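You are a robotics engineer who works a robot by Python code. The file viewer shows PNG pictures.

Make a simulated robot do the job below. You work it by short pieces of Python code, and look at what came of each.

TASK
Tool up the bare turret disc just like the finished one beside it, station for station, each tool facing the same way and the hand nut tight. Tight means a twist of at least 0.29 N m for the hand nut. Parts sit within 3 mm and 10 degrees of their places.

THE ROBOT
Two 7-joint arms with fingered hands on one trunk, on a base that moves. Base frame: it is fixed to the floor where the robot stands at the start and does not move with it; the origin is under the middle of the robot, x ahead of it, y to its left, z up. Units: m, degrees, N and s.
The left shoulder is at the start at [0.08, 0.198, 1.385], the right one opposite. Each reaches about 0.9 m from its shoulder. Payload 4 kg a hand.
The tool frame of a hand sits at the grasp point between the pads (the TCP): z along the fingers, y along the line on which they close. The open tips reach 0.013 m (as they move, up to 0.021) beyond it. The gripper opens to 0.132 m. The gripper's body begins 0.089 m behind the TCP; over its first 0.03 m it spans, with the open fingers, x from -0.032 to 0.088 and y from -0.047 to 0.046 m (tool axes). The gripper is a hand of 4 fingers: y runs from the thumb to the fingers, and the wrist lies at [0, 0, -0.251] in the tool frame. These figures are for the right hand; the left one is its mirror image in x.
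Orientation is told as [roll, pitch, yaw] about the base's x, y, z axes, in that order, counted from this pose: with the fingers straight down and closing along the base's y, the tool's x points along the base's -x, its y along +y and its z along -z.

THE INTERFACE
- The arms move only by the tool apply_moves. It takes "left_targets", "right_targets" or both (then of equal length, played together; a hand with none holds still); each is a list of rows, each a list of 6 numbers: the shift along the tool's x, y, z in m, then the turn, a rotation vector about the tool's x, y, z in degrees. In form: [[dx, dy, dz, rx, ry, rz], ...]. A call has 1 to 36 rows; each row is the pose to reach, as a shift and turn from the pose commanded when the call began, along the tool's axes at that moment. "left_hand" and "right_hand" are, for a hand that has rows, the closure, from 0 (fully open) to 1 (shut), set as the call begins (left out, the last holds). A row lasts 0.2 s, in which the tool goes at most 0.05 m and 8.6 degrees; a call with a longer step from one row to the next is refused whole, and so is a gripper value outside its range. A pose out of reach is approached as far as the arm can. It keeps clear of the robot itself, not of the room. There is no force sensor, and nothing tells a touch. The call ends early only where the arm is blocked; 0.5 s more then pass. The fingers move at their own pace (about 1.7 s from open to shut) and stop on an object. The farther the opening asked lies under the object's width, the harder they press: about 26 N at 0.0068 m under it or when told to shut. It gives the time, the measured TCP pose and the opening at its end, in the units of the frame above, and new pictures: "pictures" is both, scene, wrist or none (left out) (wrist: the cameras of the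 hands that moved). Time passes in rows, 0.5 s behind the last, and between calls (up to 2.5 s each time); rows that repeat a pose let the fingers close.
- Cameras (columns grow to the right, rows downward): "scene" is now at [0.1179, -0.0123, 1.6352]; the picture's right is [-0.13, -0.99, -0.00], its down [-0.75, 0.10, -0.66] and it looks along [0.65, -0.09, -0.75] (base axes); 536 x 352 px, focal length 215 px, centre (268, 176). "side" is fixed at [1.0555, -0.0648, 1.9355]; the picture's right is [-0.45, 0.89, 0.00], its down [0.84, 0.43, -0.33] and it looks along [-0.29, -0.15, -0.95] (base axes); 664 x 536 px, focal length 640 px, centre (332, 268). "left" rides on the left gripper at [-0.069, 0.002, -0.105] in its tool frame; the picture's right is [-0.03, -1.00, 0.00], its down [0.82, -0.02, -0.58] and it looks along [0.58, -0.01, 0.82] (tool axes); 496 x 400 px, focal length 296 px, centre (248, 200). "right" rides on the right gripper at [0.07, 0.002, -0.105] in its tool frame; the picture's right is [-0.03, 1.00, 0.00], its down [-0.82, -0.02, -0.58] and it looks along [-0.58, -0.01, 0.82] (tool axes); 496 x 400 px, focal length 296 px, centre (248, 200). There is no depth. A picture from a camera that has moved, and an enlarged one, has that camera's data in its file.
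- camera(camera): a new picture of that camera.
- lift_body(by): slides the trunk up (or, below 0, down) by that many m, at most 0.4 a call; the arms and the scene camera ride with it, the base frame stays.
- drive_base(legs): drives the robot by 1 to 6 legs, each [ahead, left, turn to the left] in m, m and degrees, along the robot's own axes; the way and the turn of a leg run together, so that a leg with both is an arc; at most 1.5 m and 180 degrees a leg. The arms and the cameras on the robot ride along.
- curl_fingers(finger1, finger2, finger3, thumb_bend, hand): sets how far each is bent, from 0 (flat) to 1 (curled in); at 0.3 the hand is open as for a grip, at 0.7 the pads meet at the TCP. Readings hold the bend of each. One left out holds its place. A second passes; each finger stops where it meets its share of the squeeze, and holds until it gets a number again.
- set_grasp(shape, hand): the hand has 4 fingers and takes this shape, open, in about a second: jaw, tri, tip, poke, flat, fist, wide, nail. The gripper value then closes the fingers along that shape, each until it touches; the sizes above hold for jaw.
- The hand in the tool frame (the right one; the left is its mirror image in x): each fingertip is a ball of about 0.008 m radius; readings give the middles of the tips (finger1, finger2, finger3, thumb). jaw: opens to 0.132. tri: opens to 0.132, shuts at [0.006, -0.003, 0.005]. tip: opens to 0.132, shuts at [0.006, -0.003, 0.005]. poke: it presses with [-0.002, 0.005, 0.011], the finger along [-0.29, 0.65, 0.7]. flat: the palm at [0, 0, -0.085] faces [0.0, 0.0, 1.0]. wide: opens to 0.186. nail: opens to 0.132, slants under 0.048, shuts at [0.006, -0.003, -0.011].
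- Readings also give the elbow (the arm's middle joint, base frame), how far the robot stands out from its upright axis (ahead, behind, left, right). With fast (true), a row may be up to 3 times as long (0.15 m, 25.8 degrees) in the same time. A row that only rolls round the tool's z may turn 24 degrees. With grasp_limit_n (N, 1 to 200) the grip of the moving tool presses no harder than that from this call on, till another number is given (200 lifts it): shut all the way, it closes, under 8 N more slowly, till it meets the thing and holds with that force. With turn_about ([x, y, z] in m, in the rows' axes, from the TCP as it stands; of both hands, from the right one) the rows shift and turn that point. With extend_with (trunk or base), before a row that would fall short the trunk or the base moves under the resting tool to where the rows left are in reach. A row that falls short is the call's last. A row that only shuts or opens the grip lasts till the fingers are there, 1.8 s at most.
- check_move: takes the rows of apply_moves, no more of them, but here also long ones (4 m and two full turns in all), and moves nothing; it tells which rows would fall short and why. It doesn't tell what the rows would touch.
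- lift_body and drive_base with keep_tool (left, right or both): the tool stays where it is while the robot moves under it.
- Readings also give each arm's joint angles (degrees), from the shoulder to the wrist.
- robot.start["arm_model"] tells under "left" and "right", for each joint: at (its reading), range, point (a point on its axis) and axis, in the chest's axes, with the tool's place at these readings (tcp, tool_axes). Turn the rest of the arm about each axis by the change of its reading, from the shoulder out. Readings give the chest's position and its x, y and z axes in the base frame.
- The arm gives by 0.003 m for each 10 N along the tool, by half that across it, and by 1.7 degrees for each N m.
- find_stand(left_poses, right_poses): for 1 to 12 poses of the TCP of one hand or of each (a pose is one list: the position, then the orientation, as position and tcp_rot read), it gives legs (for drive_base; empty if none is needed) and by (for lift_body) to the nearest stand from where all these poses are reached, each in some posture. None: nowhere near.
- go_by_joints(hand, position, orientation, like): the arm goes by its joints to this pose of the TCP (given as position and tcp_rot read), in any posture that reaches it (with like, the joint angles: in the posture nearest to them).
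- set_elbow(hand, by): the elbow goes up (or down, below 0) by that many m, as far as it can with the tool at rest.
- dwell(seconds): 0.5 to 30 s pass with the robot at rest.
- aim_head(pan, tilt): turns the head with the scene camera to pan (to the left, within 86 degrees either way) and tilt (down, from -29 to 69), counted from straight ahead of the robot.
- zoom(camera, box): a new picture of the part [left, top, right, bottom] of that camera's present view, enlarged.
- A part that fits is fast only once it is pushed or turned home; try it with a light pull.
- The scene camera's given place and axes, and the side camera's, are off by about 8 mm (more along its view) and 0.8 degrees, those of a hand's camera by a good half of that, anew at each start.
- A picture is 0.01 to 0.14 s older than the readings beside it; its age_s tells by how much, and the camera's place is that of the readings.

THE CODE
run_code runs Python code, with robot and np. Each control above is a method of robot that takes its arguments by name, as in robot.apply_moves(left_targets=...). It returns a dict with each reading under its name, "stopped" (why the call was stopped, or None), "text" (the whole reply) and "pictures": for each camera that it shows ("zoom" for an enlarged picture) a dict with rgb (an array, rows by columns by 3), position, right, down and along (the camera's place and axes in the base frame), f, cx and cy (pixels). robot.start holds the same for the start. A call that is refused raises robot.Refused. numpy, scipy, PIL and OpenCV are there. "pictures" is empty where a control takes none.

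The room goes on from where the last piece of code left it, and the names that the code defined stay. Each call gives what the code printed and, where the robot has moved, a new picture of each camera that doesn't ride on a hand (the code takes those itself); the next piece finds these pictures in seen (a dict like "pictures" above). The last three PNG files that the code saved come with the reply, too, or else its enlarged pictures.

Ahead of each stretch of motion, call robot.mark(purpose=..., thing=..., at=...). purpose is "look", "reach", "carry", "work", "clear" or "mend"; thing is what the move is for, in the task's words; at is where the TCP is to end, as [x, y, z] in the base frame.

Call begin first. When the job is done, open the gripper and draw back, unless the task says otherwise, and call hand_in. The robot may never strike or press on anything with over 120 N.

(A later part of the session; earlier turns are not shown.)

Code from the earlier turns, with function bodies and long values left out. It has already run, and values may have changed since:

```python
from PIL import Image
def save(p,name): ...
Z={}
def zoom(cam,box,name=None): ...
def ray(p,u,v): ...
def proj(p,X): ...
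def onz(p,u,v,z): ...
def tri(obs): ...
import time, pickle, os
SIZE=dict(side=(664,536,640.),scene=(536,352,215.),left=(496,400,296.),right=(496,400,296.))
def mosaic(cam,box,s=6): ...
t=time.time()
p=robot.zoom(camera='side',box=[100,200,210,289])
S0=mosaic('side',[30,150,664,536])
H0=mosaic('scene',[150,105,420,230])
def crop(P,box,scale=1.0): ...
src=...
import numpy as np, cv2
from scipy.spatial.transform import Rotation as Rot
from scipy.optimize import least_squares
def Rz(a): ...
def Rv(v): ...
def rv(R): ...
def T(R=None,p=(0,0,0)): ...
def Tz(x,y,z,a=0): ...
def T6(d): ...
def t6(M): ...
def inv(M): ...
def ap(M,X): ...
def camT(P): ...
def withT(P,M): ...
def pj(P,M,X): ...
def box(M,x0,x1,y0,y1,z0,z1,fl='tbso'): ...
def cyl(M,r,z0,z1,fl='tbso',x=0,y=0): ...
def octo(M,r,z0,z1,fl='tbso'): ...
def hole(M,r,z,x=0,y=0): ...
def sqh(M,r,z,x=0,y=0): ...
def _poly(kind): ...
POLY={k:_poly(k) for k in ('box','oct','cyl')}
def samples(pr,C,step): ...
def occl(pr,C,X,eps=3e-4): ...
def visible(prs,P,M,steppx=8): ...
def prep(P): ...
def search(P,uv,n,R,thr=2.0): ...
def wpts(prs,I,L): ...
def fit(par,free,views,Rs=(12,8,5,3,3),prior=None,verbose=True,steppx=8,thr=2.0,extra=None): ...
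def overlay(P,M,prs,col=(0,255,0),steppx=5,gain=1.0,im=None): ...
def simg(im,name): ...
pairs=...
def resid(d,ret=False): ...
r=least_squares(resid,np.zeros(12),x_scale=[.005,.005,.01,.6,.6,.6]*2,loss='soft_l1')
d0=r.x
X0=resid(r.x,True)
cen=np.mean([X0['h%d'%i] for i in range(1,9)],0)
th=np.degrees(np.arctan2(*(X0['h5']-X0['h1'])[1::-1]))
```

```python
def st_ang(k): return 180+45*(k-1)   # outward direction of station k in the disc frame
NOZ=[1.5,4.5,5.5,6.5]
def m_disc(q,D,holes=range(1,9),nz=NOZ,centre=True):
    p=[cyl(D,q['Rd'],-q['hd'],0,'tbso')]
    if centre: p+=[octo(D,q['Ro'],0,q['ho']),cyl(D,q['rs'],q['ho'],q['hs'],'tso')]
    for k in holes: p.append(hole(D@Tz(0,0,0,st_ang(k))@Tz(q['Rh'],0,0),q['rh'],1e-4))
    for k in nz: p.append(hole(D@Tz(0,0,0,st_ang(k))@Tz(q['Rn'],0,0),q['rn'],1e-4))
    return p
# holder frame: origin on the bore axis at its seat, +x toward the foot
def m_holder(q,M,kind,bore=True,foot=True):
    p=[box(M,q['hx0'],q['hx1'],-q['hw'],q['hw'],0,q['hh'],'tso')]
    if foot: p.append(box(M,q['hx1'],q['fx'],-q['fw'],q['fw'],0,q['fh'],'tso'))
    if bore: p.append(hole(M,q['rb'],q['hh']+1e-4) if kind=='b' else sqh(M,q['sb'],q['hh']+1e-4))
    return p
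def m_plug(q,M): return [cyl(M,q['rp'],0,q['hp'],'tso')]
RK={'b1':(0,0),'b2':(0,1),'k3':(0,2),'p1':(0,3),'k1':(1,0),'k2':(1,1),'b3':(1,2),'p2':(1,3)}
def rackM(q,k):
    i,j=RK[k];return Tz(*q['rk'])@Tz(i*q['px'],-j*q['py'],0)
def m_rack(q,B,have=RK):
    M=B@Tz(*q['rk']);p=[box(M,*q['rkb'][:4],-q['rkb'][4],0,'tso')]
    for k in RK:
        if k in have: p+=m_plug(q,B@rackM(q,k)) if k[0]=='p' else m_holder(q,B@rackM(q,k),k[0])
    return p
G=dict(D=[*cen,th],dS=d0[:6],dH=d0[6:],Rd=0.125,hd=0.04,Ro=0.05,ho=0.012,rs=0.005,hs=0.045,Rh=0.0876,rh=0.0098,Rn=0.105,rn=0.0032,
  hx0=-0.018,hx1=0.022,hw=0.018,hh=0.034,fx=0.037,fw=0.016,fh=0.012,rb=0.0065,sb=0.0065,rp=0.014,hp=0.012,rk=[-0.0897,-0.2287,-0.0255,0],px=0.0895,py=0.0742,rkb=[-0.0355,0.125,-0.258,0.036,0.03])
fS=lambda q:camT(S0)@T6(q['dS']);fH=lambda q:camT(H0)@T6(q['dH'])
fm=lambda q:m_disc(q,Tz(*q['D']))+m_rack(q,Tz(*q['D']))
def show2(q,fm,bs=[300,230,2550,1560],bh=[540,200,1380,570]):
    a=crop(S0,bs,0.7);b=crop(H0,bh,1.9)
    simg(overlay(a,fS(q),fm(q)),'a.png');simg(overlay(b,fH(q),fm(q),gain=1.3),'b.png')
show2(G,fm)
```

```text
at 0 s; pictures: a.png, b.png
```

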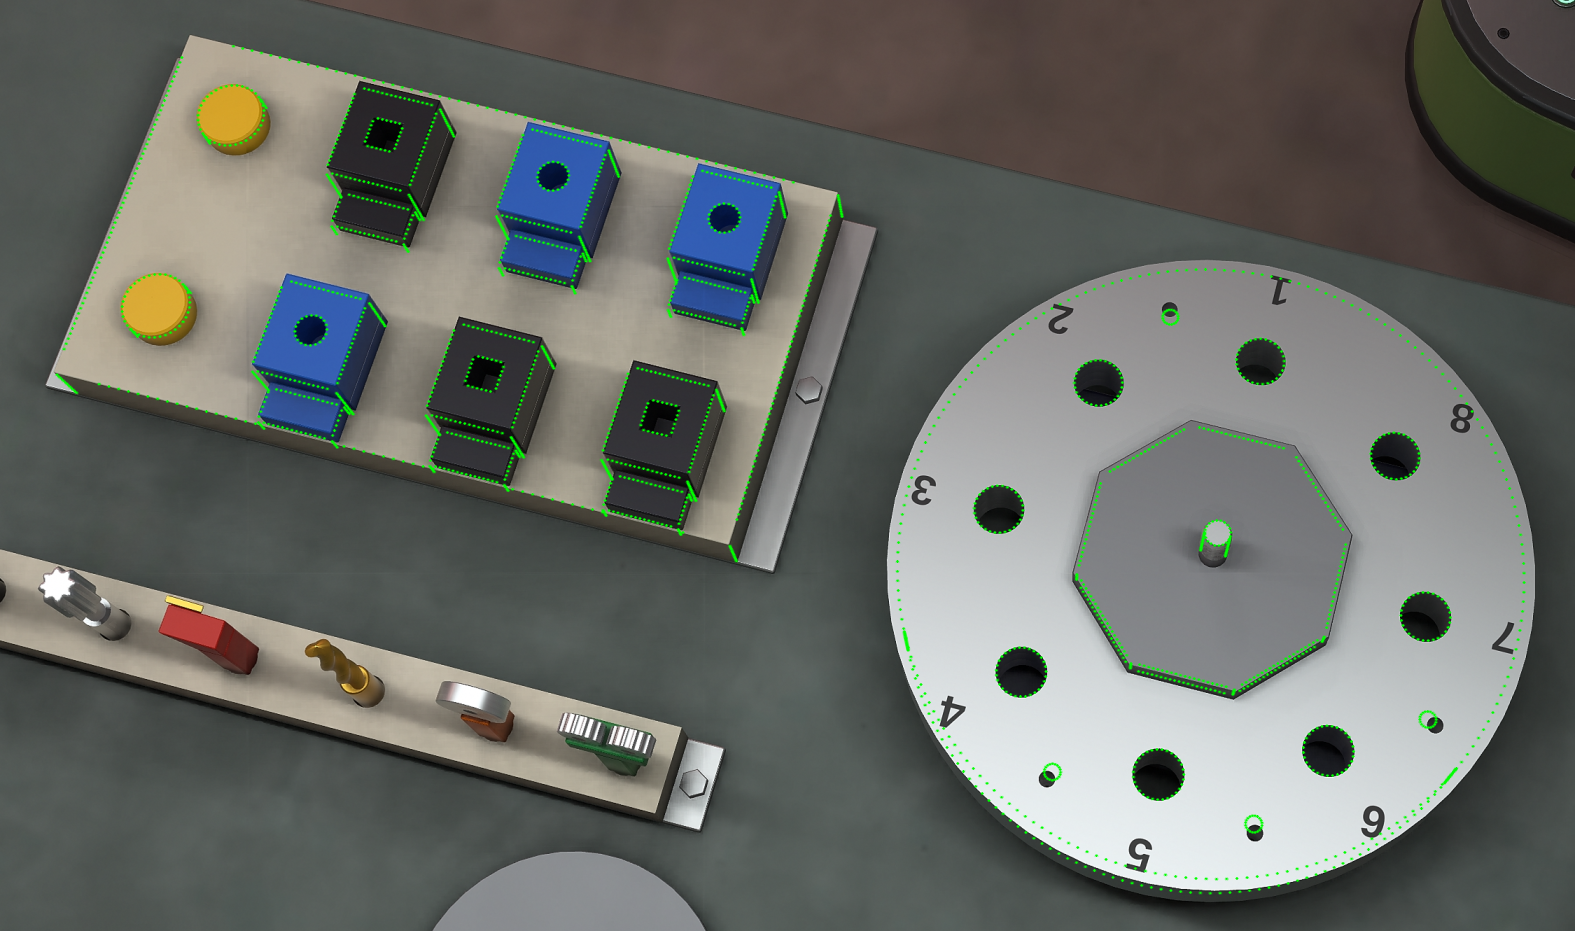

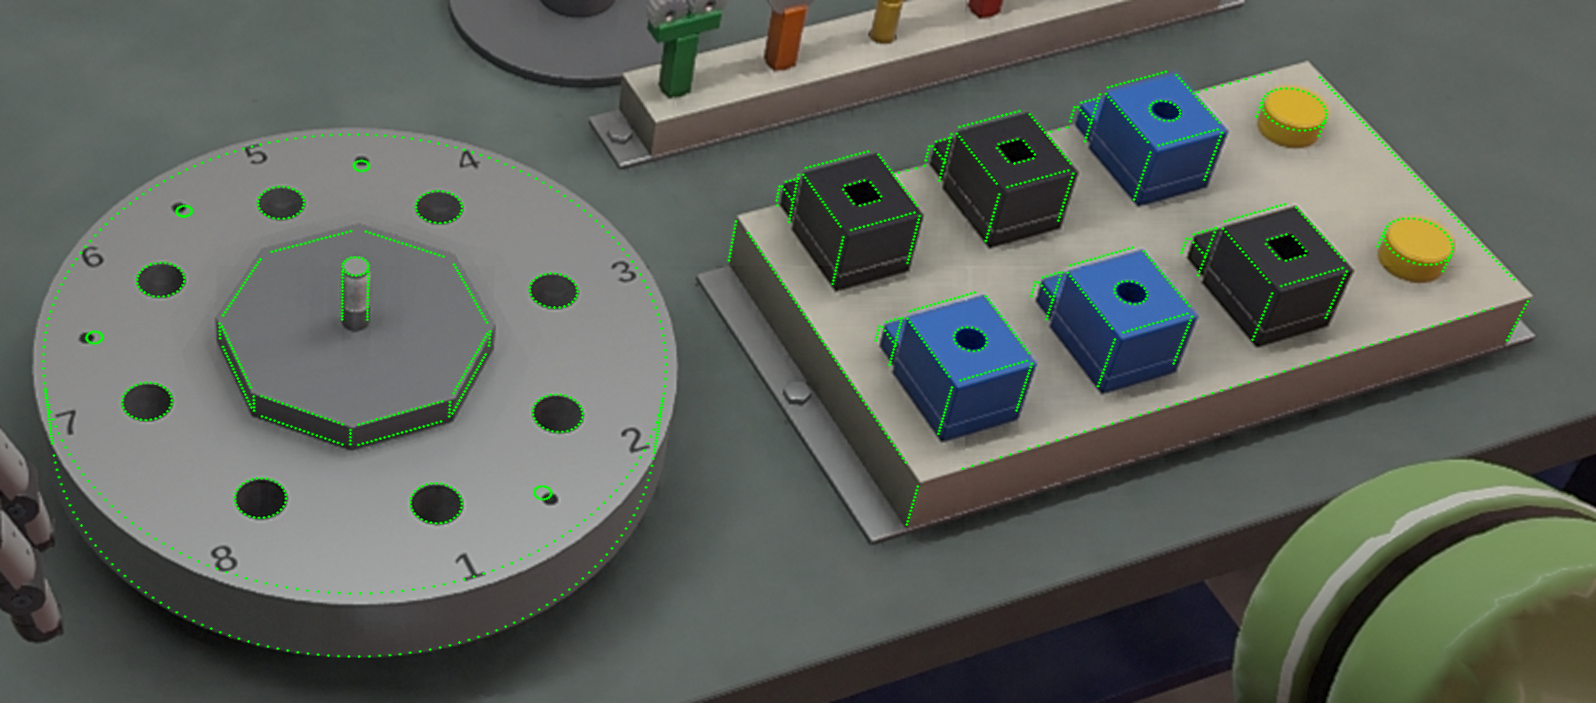

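```python
G.update(Rd=0.129,Ro=0.052,Rn=0.1085,hx0=-0.021,hx1=0.020,fx=0.035,rkb=[-0.0355,0.125,-0.26,0.036,0.03])
def m_holder(q,M,kind,bore=True,foot=True):
    p=[box(M,q['hx0'],q['hx1'],-q['hw'],q['hw'],0,q['hh'],'tbso')]
    if foot: p.append(box(M,q['hx1'],q['fx'],-q['fw'],q['fw'],0,q['fh'],'tbso'))
    if bore: p.append(hole(M,q['rb'],q['hh']+1e-4) if kind=='b' else sqh(M,q['sb'],q['hh']+1e-4))
    return p
def m_plug(q,M): return [cyl(M,q['rp'],0,q['hp'],'tbso')]
def fm(q): return m_disc(q,Tz(*q['D']))+m_rack(q,Tz(*q['D']))
camprior={'dS':(np.zeros(6),np.array([.005,.005,.01,.6,.6,.6])/3),'dH':(np.zeros(6),np.array([.005,.005,.01,.6,.6,.6])/3)}
t=time.time()
free=[k for k in G]
G=fit(G,free,[(S0,fS,fm),(H0,fH,fm)],Rs=(8,5,4,3,3),prior=camprior,steppx=10)
print(time.time()-t)
show2(G,fm)
```

```text
matched/of/median px [(1858, 1871, 0.19), (886, 895, 0.34)]
   D [ 0.7865 -0.1259  0.896  12.1654] +- [0.0015 0.0014 0.0028 0.1076]
   dS [ 0.0022 -0.0004 -0.0093  0.3187  0.1759  0.0336] +- [0.0015 0.0016 0.0026 0.0362 0.0492 0.1018]
   dH [ 0.0021  0.0008  0.0095 -0.3756  0.3454  0.2507] +- [0.0014 0.0016 0.0023 0.0549 0.0749 0.0861]
   Rd 0.13005 +- [0.0004]
   hd 0.03384 +- [0.0003]
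   Ro 0.05192 +- [0.0002]
   ho 0.01501 +- [0.0002]
   rs 0.00489 +- [0.0001]
   hs 0.0461 +- [0.0003]
   Rh 0.08809 +- [0.0003]
   rh 0.01018 +- [0.]
   Rn 0.10914 +- [0.0004]
   rn 0.00319 +- [0.]
   hx0 -0.02099 +- [0.0001]
   hx1 0.01985 +- [0.0001]
   hw 0.01798 +- [0.0001]
   hh 0.03397 +- [0.0002]
   fx 0.03502 +- [0.0001]
   fw 0.01582 +- [0.0001]
   fh 0.01336 +- [0.0002]
   rb 0.00633 +- [0.]
   sb 0.00658 +- [0.0001]
   rp 0.01392 +- [0.0001]
   hp 0.01288 +- [0.0001]
   rk [-0.09   -0.2301 -0.0247  0.008 ] +- [0.0003 0.0008 0.0003 0.019 ]
   px 0.09005 +- [0.0003]
   py 0.07501 +- [0.0003]
   rkb [  -1.2197   -1.4365  -16.4993    0.036  -106.8943] +- [1000. 1000. 1000. 1000. 1000.]
3.3993420600891113
at 0 s; pictures: a.png, b.png
```

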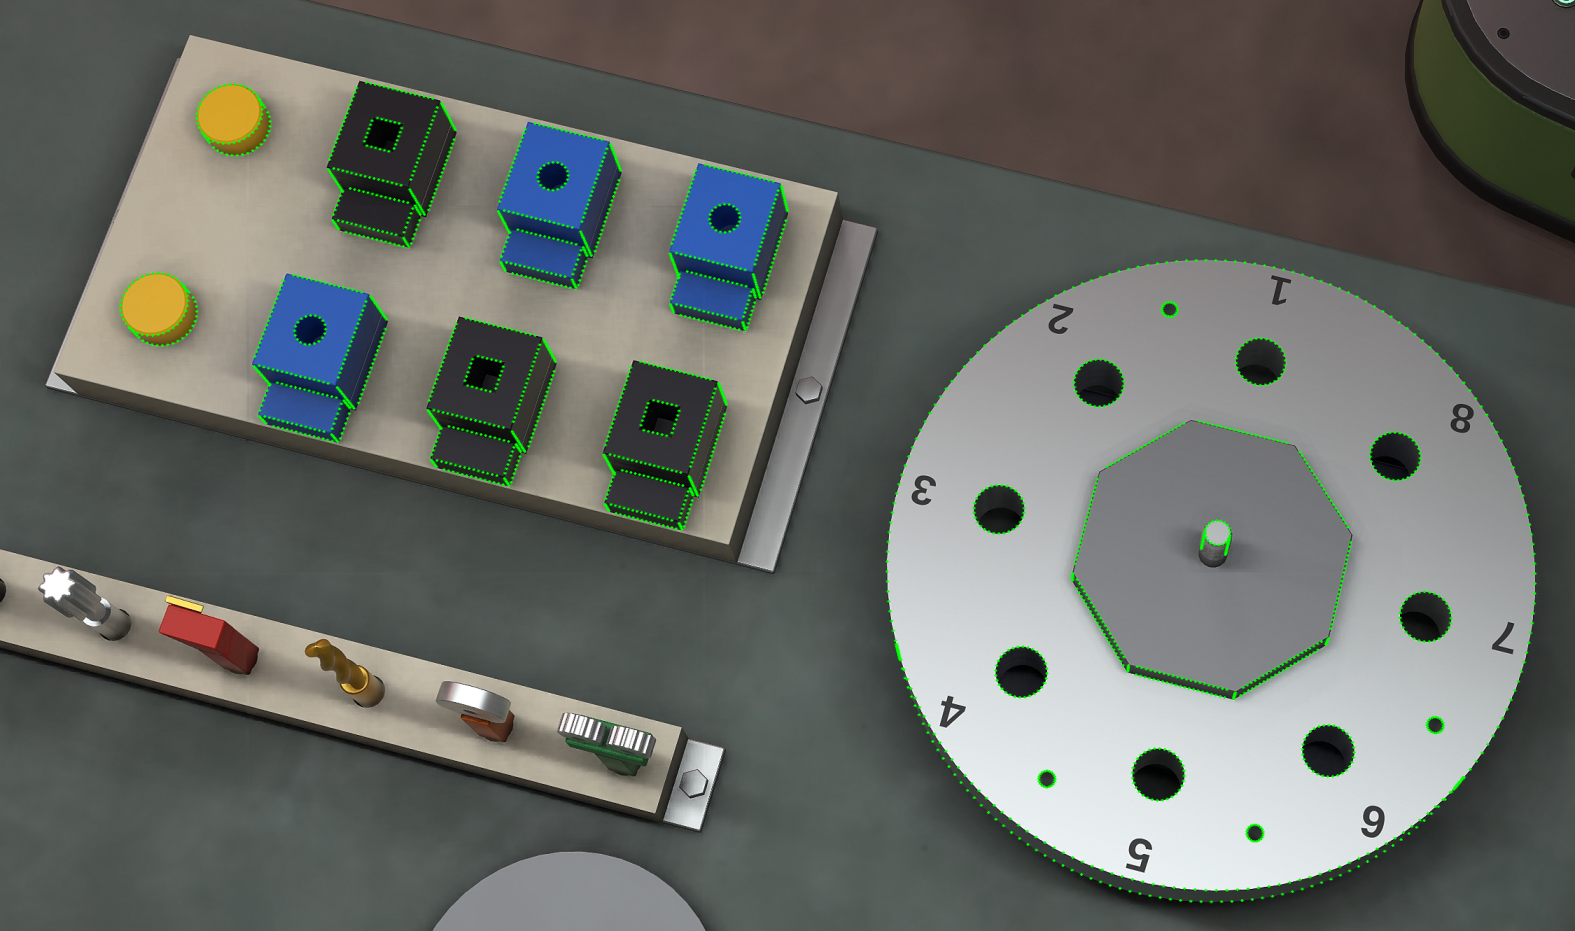

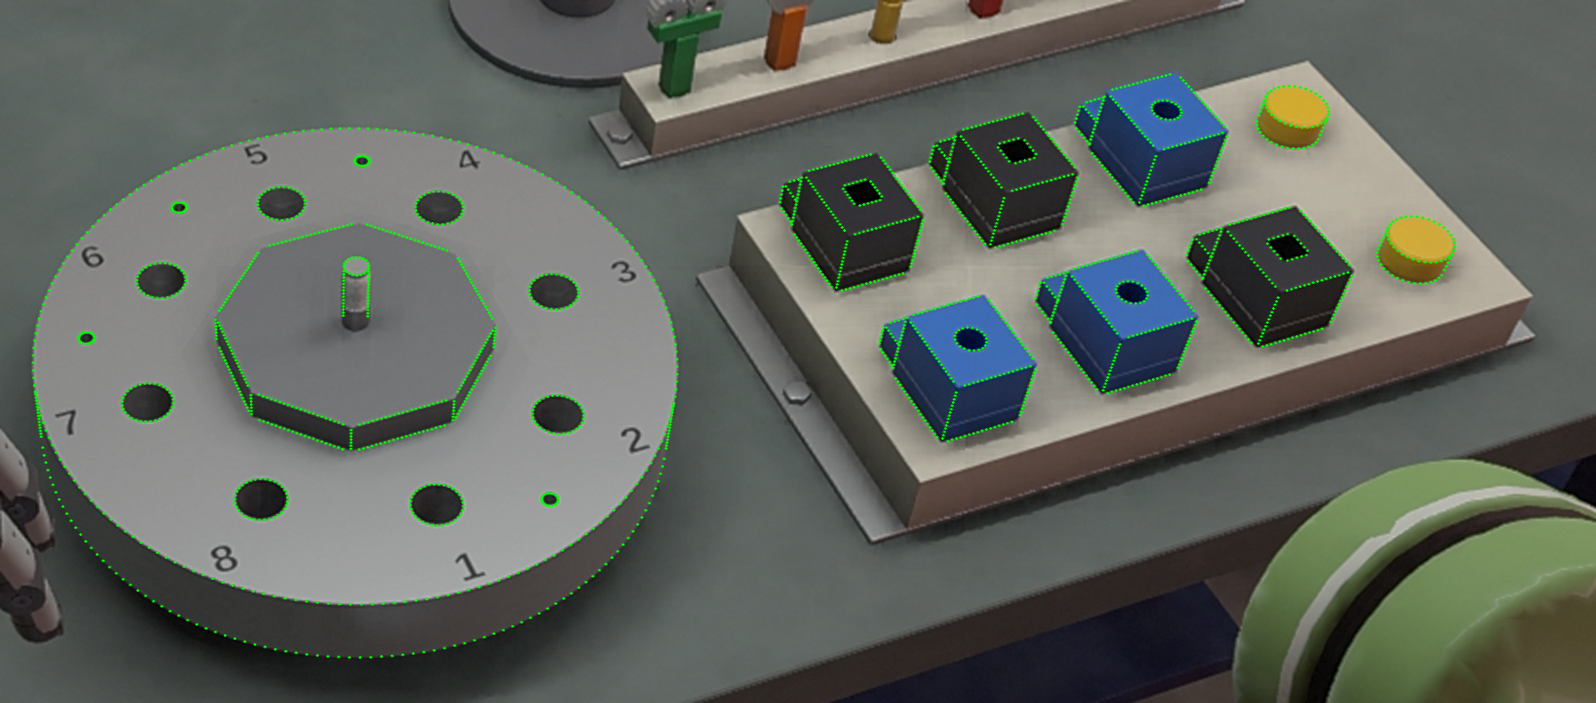

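```python
G['rkb']=np.array([-0.0355,0.125,-0.26,0.036,0.03])
def brighten(im,g=1.4): return (255*(im/255.)**(1/g)).astype(np.uint8)
a=zoom('scene',[292,120,322,152]);b=zoom('scene',[318,116,350,144]);c=zoom('scene',[160,135,195,180])
simg(brighten(crop(H0,[860,90,1200,290],4.5)['rgb']),'a.png')
simg(brighten(np.hstack([crop(H0,[90,180,290,460],3)['rgb'],crop(H0,[370,480,570,760],3)['rgb']])),'b.png')
simg(brighten(crop(S0,[180,980,1340,1440],1.35)['rgb']),'c.png')
```

```text
at 0 s; pictures: a.png, b.png, c.png
```

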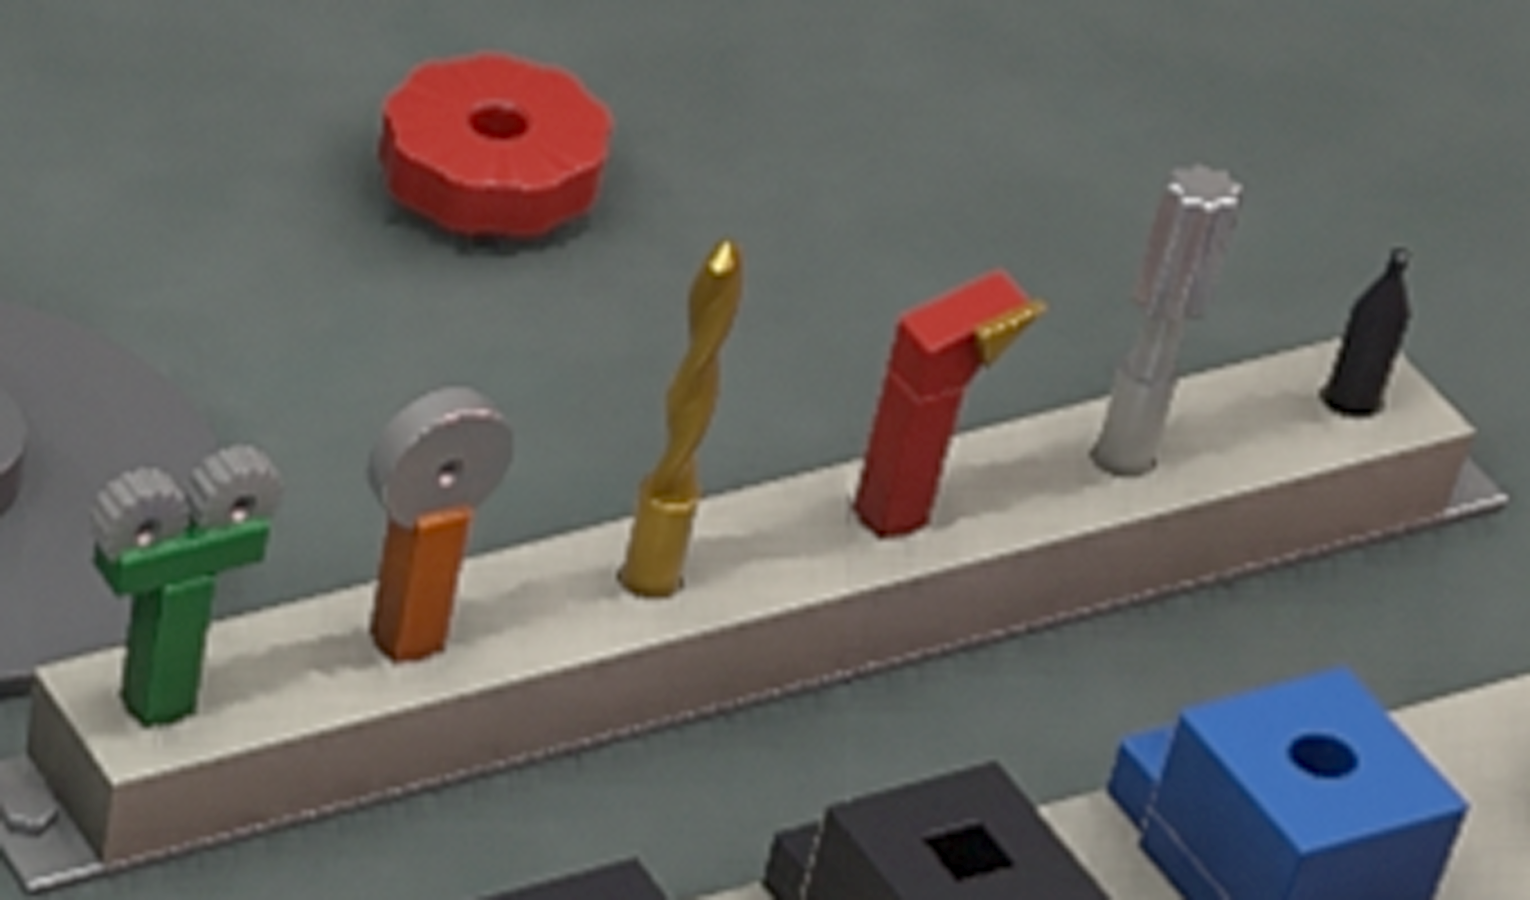

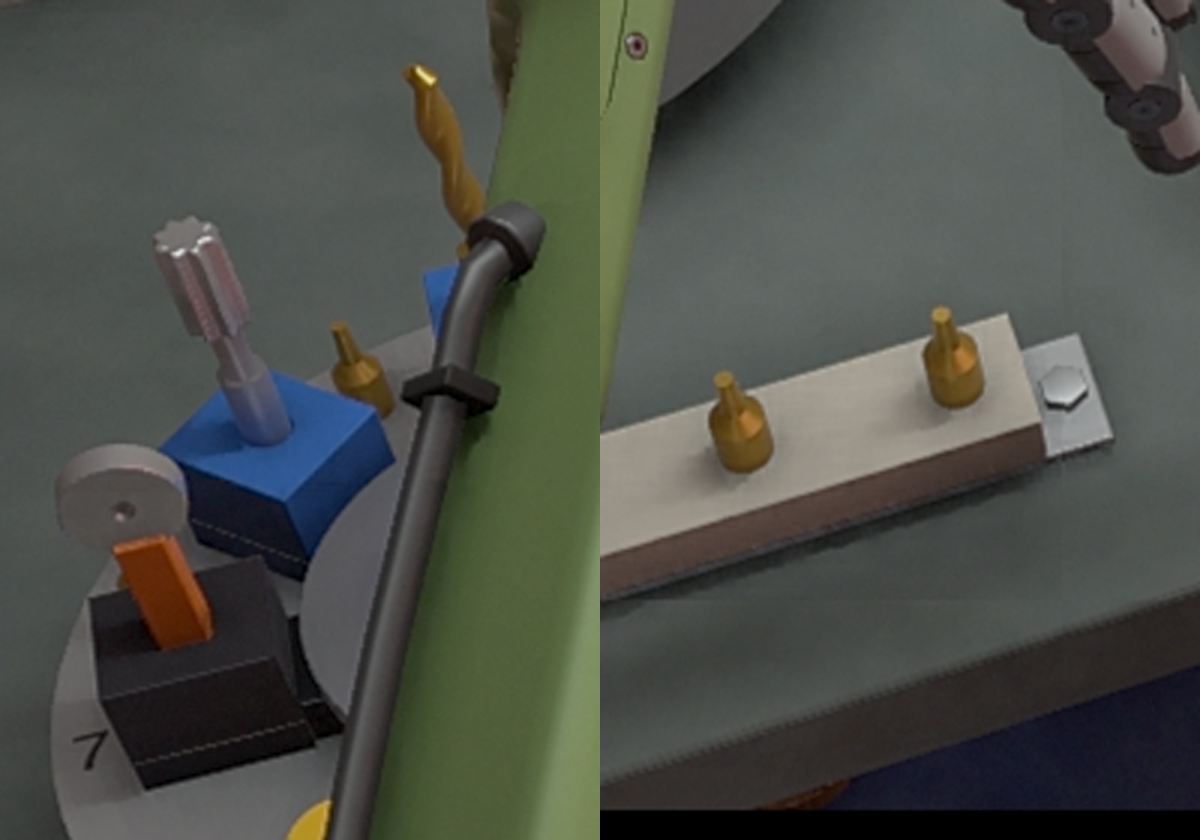

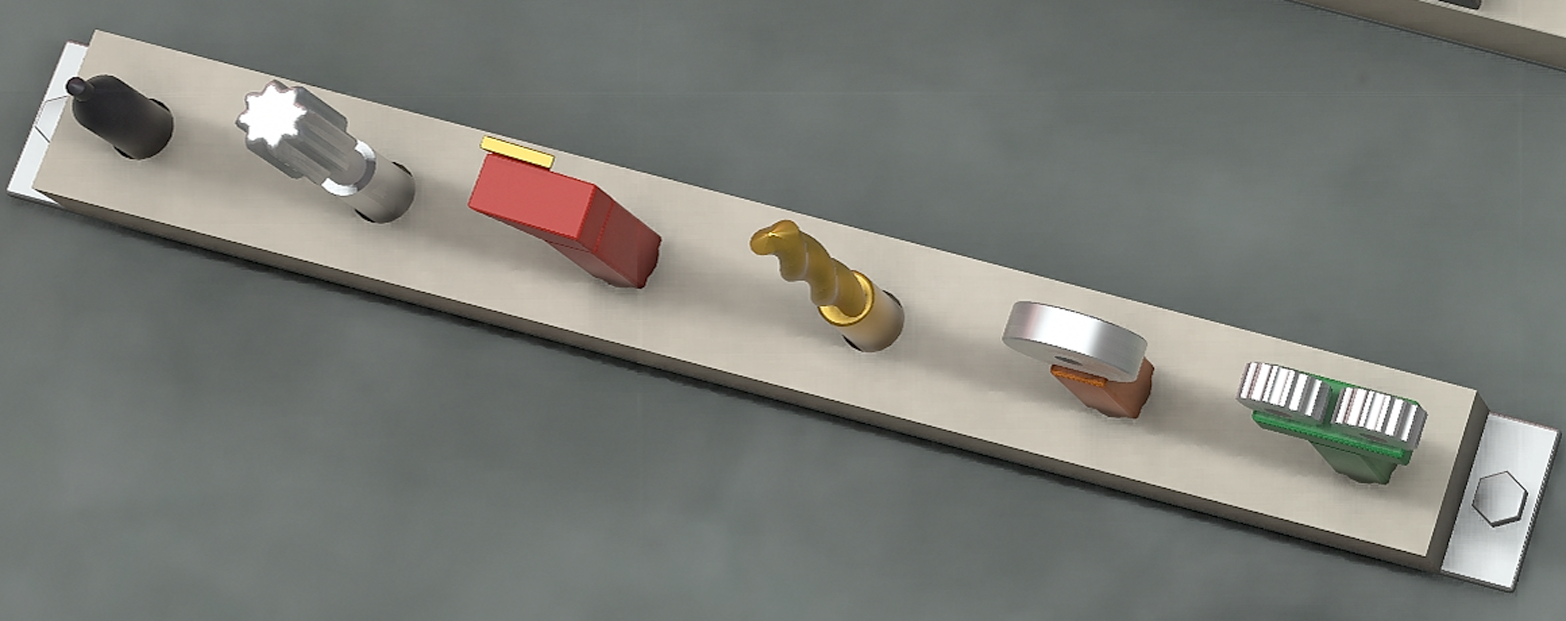

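```python
RX=T(Rv([-90,0,0]))  # local z -> +y
TOOLS=['green','orange','drill','red','reamer','cdrill']
def m_tool(q,M,k,z0=0,bot=''):
    s=q['ts'];r=q['tr'];f='so'+bot
    if k=='green':
        a=q['green'];return [box(M,-s,s,-s,s,z0,a[0],f),box(M,-a[1],a[1],-a[2],a[2],a[0],a[3])]+[cyl(M@T(None,(sg*a[4],0,a[5]))@RX,a[6],-a[7],a[7]) for sg in (1,-1)]
    if k=='orange':
        a=q['orange'];return [box(M,-s,s,-s,s,z0,a[0],'t'+f),cyl(M@T(None,(a[4],a[5],a[1]))@RX,a[2],-a[3],a[3])]
    if k=='drill':
        a=q['drill'];return [cyl(M,r,z0,a[0],'t'+f),cyl(M,0.0045,a[0],a[1],'o')]
    if k=='red':
        a=q['red'];return [box(M,-s,s,-s,s,z0,a[0],f),box(M,-s,a[2],-s,s,a[1]-0.0005,a[1],'to'),box(M,-s,a[2]-0.002,-s,s,a[0],a[1]-0.0005,'o')]
    if k=='reamer':
        a=q['reamer'];return [cyl(M,r,z0,a[0],'t'+f),cyl(M,0.004,a[0],a[1],'o'),cyl(M,a[3],a[1],a[2],'tso')]
    if k=='cdrill':
        a=q['cdrill'];return [cyl(M,r,z0,a[0],f),cyl(M,0.004,a[0],a[0]+0.005,'o'),cyl(M,0.0018,a[0]+0.008,a[1],'so')]
def toolM(q,k): return Tz(q['tk'][0],q['tk'][1]-TOOLS.index(k)*q['tp'],q['tk'][2],-90)
def m_track(q,B,have=TOOLS):
    p=[box(B@Tz(*q['tk']),*q['tkb'],-0.022,0,'tso')]
    for k in have: p+=m_tool(q,B@toolM(q,k)@T6(q.get('d_'+k,np.zeros(6))),k)
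    return p
def m_noz(q,M,bot='b'):
    a=q['noz'];return [cyl(M,a[0],0,a[1],'so'+bot),cyl(M,0.0045,a[1],a[1]+0.003,'o'),cyl(M,a[2],a[1]+0.006,a[3],'to')]
def nozM(q,i): return Tz(q['nk'][0],q['nk'][1]+i*q['np'],q['nk'][2])
def m_nrack(q,B,have=range(4)):
    p=[box(B@Tz(*q['nk']),*q['nkb'],-0.016,0,'tso')]
    for i in have: p+=m_noz(q,B@nozM(q,i))
    return p
def m_plate(q,M):
    a=q['plate'];return [cyl(M,a[0],0,a[1],'tso'),cyl(M,a[2],a[1],a[3],'tbso'),hole(M,a[4],a[3]+1e-4)]
def m_nut(q,M):
    a=q['nut'];return [cyl(M,a[0],0,a[1],'tso'),hole(M,a[2],a[1]+1e-4)]
PLAN={1:('k','red'),2:('b','cdrill'),3:('p',None),4:('k','green'),5:('b','drill'),6:('b','reamer'),7:('k','orange'),8:('p',None)}
def stM(q,k): return Tz(0,0,0,st_ang(k))@Tz(q['Rh'],0,0,180)
def nzM(q,k): return Tz(0,0,0,st_ang(k))@Tz(q['Rn'],0,0)
def m_fin(q,B):
    F=B@Tz(*q['F']);p=m_disc(q,F,[],[],False)
    for k,(h,t) in PLAN.items():
        M=F@stM(q,k)
        if h=='p': p+=m_plug(q,M)
        else: p+=m_holder(q,M,h)+m_tool(q,M@Tz(0,0,q['hh']+q['tdz'],180),t,-q['tdz'])
    for k in NOZ: p+=m_noz(q,F@nzM(q,k))
    p+=m_plate(q,F@Tz(0,0,q['Fpz']))+m_nut(q,F@Tz(0,0,q['Fnz']))
    return p
Sx=withT(S0,fS(G));Hx=withT(H0,fH(G));Bi=inv(Tz(*G['D']))
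def triB(a,b): 
    x,e=tri([(Sx,a[0]*2.5,a[1]*2.5),(Hx,*b)]);return ap(Bi,x),e
for k in ['nut','plate','n1','n2','tc','ream','cd','fream','t1','t2','t3','nb','rb','tb']: print(k,*triB(*pairs[k]))
print('Fstud',ap(Bi,onz(Sx,1267*2.5,682*2.5,G['D'][2]+0.046)))
print('drilltip',*triB((304,463),(1021,145)))
G.update(ts=0.006,tr=0.006,green=[0.033,0.017,0.006,0.041,0.0095,0.047,0.009,0.004],orange=[0.035,0.046,0.015,0.004,0,0],drill=[0.024,0.075],red=[0.035,0.048,0.016],reamer=[0.024,0.038,0.066,0.0075],cdrill=[0.024,0.037],
  tk=[0.129,-0.205,-0.032],tp=0.056,tkb=[-0.017,0.017,-0.296,0.013],noz=[0.007,0.014,0.002,0.028],nk=[-0.11,0.22,-0.038],np=0.05,nkb=[-0.016,0.016,-0.017,0.167],
  plate=[0.068,0.005,0.02,0.019,0.007],nut=[0.026,0.014,0.007],PL=[0.23,-0.207,-0.056],NU=[0.286,-0.369,-0.056],F=[0.11,0.32,0,0],tdz=0.0,Fpz=0.015,Fnz=0.034)
def fm_all(q):
    B=Tz(*q['D']);return m_disc(q,B)+m_rack(q,B)+m_track(q,B)+m_nrack(q,B)+m_plate(q,B@Tz(*q['PL']))+m_nut(q,B@Tz(*q['NU']))+m_fin(q,B)
def show3(q):
    simg(overlay(crop(S0,[180,980,1400,1950],1.2),fS(q),fm_all(q)),'a.png')
    simg(overlay(crop(S0,[2550,800,3750,2290],0.9),fS(q),fm_all(q)),'b.png')
    simg(np.hstack([overlay(crop(H0,[760,90,1210,300],2.4),fH(q),fm_all(q),gain=1.3),overlay(crop(H0,[90,190,570,690],1.008),fH(q),fm_all(q),gain=1.3)]),'c.png')
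show3(G)
```

```text
nut [ 0.2862 -0.3697 -0.042 ] [0.0003, 0.0003]
plate [ 0.2303 -0.2068 -0.0389] [0.0003, 0.0003]
n1 [-0.1102  0.2191 -0.0092] [0.0007, 0.0007]
n2 [-0.1102  0.2687 -0.01  ] [0.0007, 0.0007]
tc [-0.1685 -0.6989 -0.0606] [0.0004, 0.0004]
ream [ 0.1304 -0.4295  0.0349] [0.0001, 0.0001]
cd [ 0.1295 -0.4838  0.0048] [0.0005, 0.0005]
fream [0.1731 0.3821 0.1002] [0.0002, 0.0002]
t1 [ 0.1121 -0.1924 -0.0328] [0.0009, 0.0009]
t2 [ 0.145  -0.1917 -0.0336] [0.0019, 0.0019]
t3 [ 0.1127 -0.5022 -0.0317] [0.0, 0.0]
nb [-0.1099  0.1956 -0.0526] [0.0, 0.0]
rb [-0.0452 -0.1862 -0.0539] [0.0003, 0.0003]
tb [ 0.1301 -0.1843 -0.0539] [0.0004, 0.0004]
Fstud [0.1099 0.3208 0.046 ]
drilltip [ 0.1301 -0.3187  0.0481] [0.0009, 0.0009]
at 0 s; pictures: a.png, b.png, c.png
```

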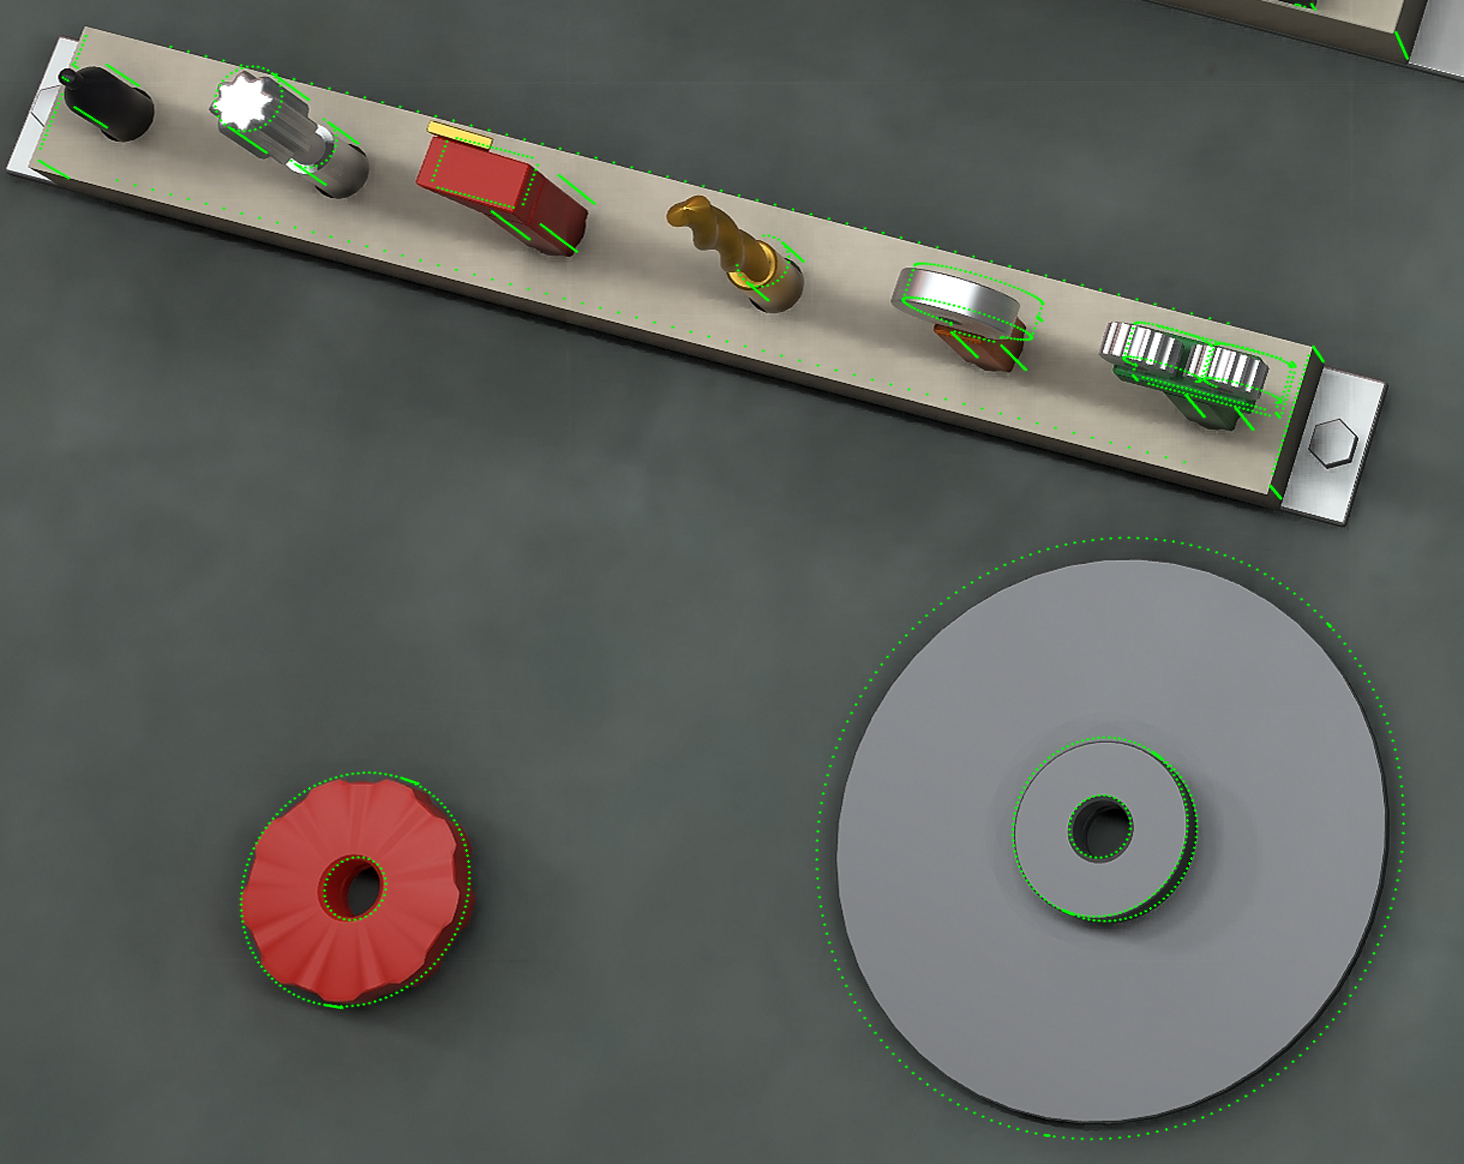

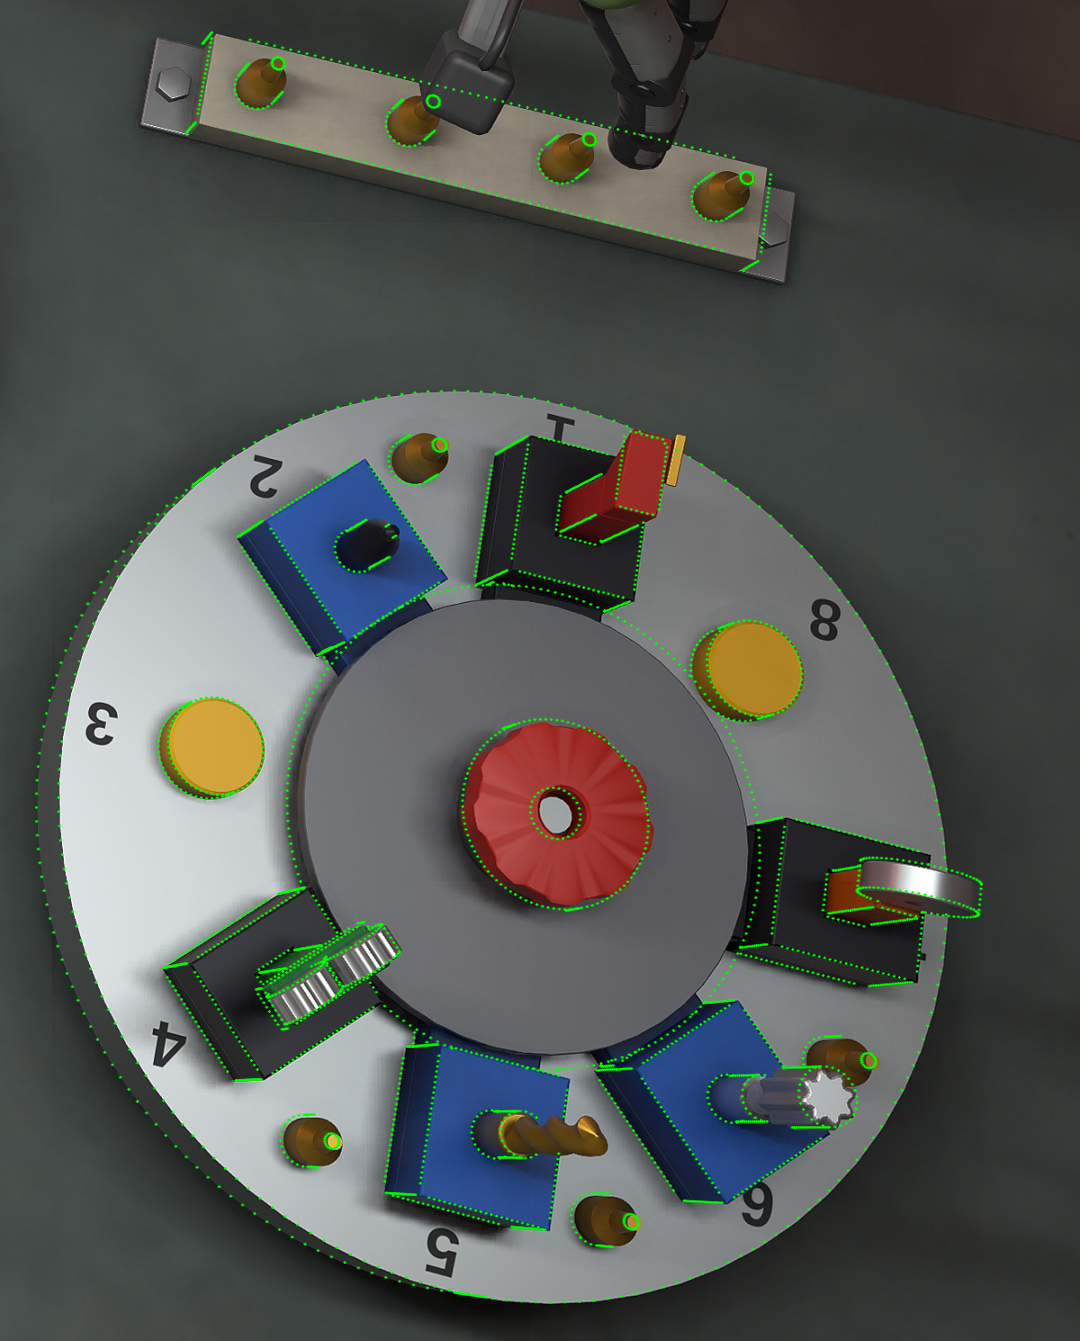

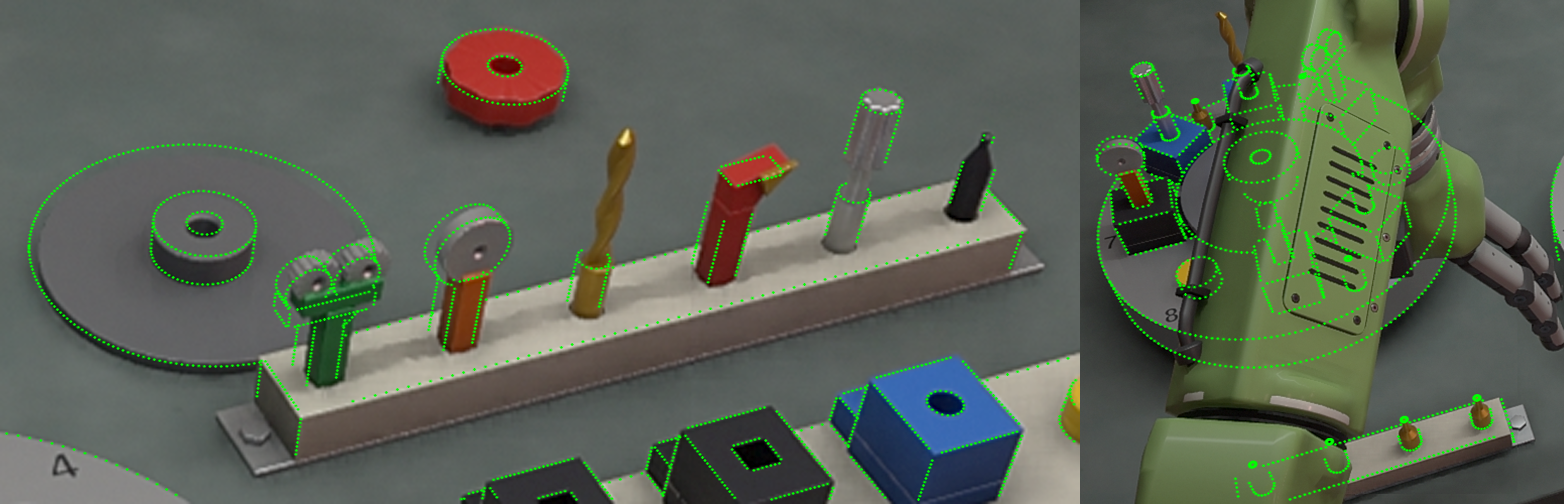

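```python
def polymask(P,polys):
    m=np.zeros(P['rgb'].shape[:2],np.uint8)
    for p in polys: cv2.fillPoly(m,[np.array(p,np.int32)],1)
    P['mask']=m
polymask(H0,[[(250,100),(460,100),(500,400),(580,470),(580,545),(400,520),(362,700),(140,700),(180,470),(235,250)]])
polymask(S0,[np.array([(1203,290),(1360,280),(1330,400),(1285,400),(1280,345),(1250,345),(1245,383),(1203,368)])*2.5])
G.update(tk=[0.13,-0.21,-0.032],tp=0.055,tkb=[-0.017,0.017,-0.292,0.017],plate=[0.064,0.005,0.02,0.019,0.0075],nut=[0.025,0.016,0.0075],NU=[0.286,-0.37,-0.057],nk=[-0.1095,0.22,-0.038],nkb=[-0.015,0.015,-0.015,0.165],ts=0.0058,tr=0.0058,Fnz=0.035)
free=[k for k in G if not k.startswith('d_')]
def wk(G,free,s=0.003): 
    pr={}
    for k in free:
        if k in('dS','dH','D'): continue
        sg=np.full(np.shape(G[k]),s)
        if k in('rk','F'): sg[3]=1
        pr[k]=(np.array(G[k]),sg)
    return pr
t=time.time()
G=fit(G,free,[(S0,fS,fm_all),(H0,fH,fm_all)],Rs=(6,4,3,3),prior={**camprior,**wk(G,free,0.001)},steppx=8)
print(time.time()-t);show3(G)
```

```text
matched/of/median px [(5892, 6009, 0.18), (1883, 1941, 0.33)]
   D [ 0.7869 -0.1264  0.8973 12.168 ] +- [0.0014 0.0013 0.0019 0.1029]
   dS [ 0.0027 -0.0008 -0.0083  0.3039  0.1258  0.0391] +- [0.0014 0.0015 0.0019 0.0137 0.037  0.0972]
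   dH [ 0.0022  0.0002  0.0111 -0.3314  0.3692  0.2894] +- [0.0014 0.0015 0.0018 0.0354 0.0683 0.0789]
   Rd 0.12977 +- [0.0001]
   hd 0.0338 +- [0.0002]
   Ro 0.0518 +- [0.0001]
   ho 0.01506 +- [0.0001]
   rs 0.00488 +- [0.0001]
   hs 0.04605 +- [0.0002]
   Rh 0.08791 +- [0.0001]
   rh 0.01016 +- [0.]
   Rn 0.10889 +- [0.0001]
   rn 0.00318 +- [0.]
   hx0 -0.02093 +- [0.]
   hx1 0.0199 +- [0.]
   hw 0.01796 +- [0.]
   hh 0.03394 +- [0.0001]
   fx 0.035 +- [0.0001]
   fw 0.01578 +- [0.]
   fh 0.0135 +- [0.0001]
   rb 0.00635 +- [0.]
   sb 0.00657 +- [0.]
   rp 0.01391 +- [0.]
   hp 0.01287 +- [0.0001]
   rk [-0.0899 -0.2298 -0.025   0.0053] +- [0.0001 0.0002 0.0001 0.0117]
   px 0.08989 +- [0.0001]
   py 0.07492 +- [0.0001]
   rkb [-0.0358  0.1259 -0.2603  0.0359  0.03  ] +- [0.0001 0.0001 0.0003 0.0001 0.001 ]
   ts 0.00573 +- [0.]
   tr 0.00591 +- [0.]
   green [0.0338 0.0155 0.0056 0.0415 0.01   0.0493 0.0089 0.0036] +- [0.0004 0.0001 0.     0.0004 0.0001 0.0002 0.0001 0.    ]
   orange [ 0.0347  0.0455  0.0139  0.0038 -0.0001 -0.0001] +- [0.0004 0.0003 0.0001 0.     0.0001 0.    ]
   drill [0.0238 0.075 ] +- [0.0003 0.001 ]
   red [0.035  0.0495 0.0169] +- [0.001  0.0003 0.0001]
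   reamer [0.0225 0.038  0.066  0.0079] +- [0.0003 0.001  0.0003 0.    ]
   cdrill [0.024 0.037] +- [0.001 0.001]
   tk [ 0.1298 -0.2099 -0.0339] +- [0.0001 0.0002 0.0002]
   tp 0.05493 +- [0.0001]
   tkb [-0.0179  0.018  -0.2924  0.0181] +- [0.0001 0.0001 0.0003 0.0001]
   noz [0.0064 0.014  0.0019 0.0299] +- [0.     0.001  0.     0.0001]
   nk [-0.1098  0.2198 -0.0397] +- [0.0001 0.0002 0.0002]
   np 0.04994 +- [0.0001]
   nkb [-0.0158  0.016  -0.0159  0.1655] +- [0.0001 0.0001 0.0001 0.0002]
   plate [0.0635 0.0048 0.0195 0.0187 0.0075] +- [0.0001 0.0005 0.     0.0005 0.0001]
   nut [0.0249 0.0169 0.0075] +- [0.     0.0006 0.    ]
   PL [ 0.2301 -0.2067 -0.0582] +- [0.0002 0.0002 0.0005]
   NU [ 0.2856 -0.3692 -0.0582] +- [0.0003 0.0004 0.0006]
   F [ 0.1099  0.3196  0.0002 -0.0248] +- [0.0001 0.0003 0.0002 0.0107]
   tdz -0.00157 +- [0.0002]
   Fpz 0.0167 +- [0.0005]
   Fnz 0.03712 +- [0.0006]
10.605711460113525
at 0 s; pictures: a.png, b.png, c.png
```

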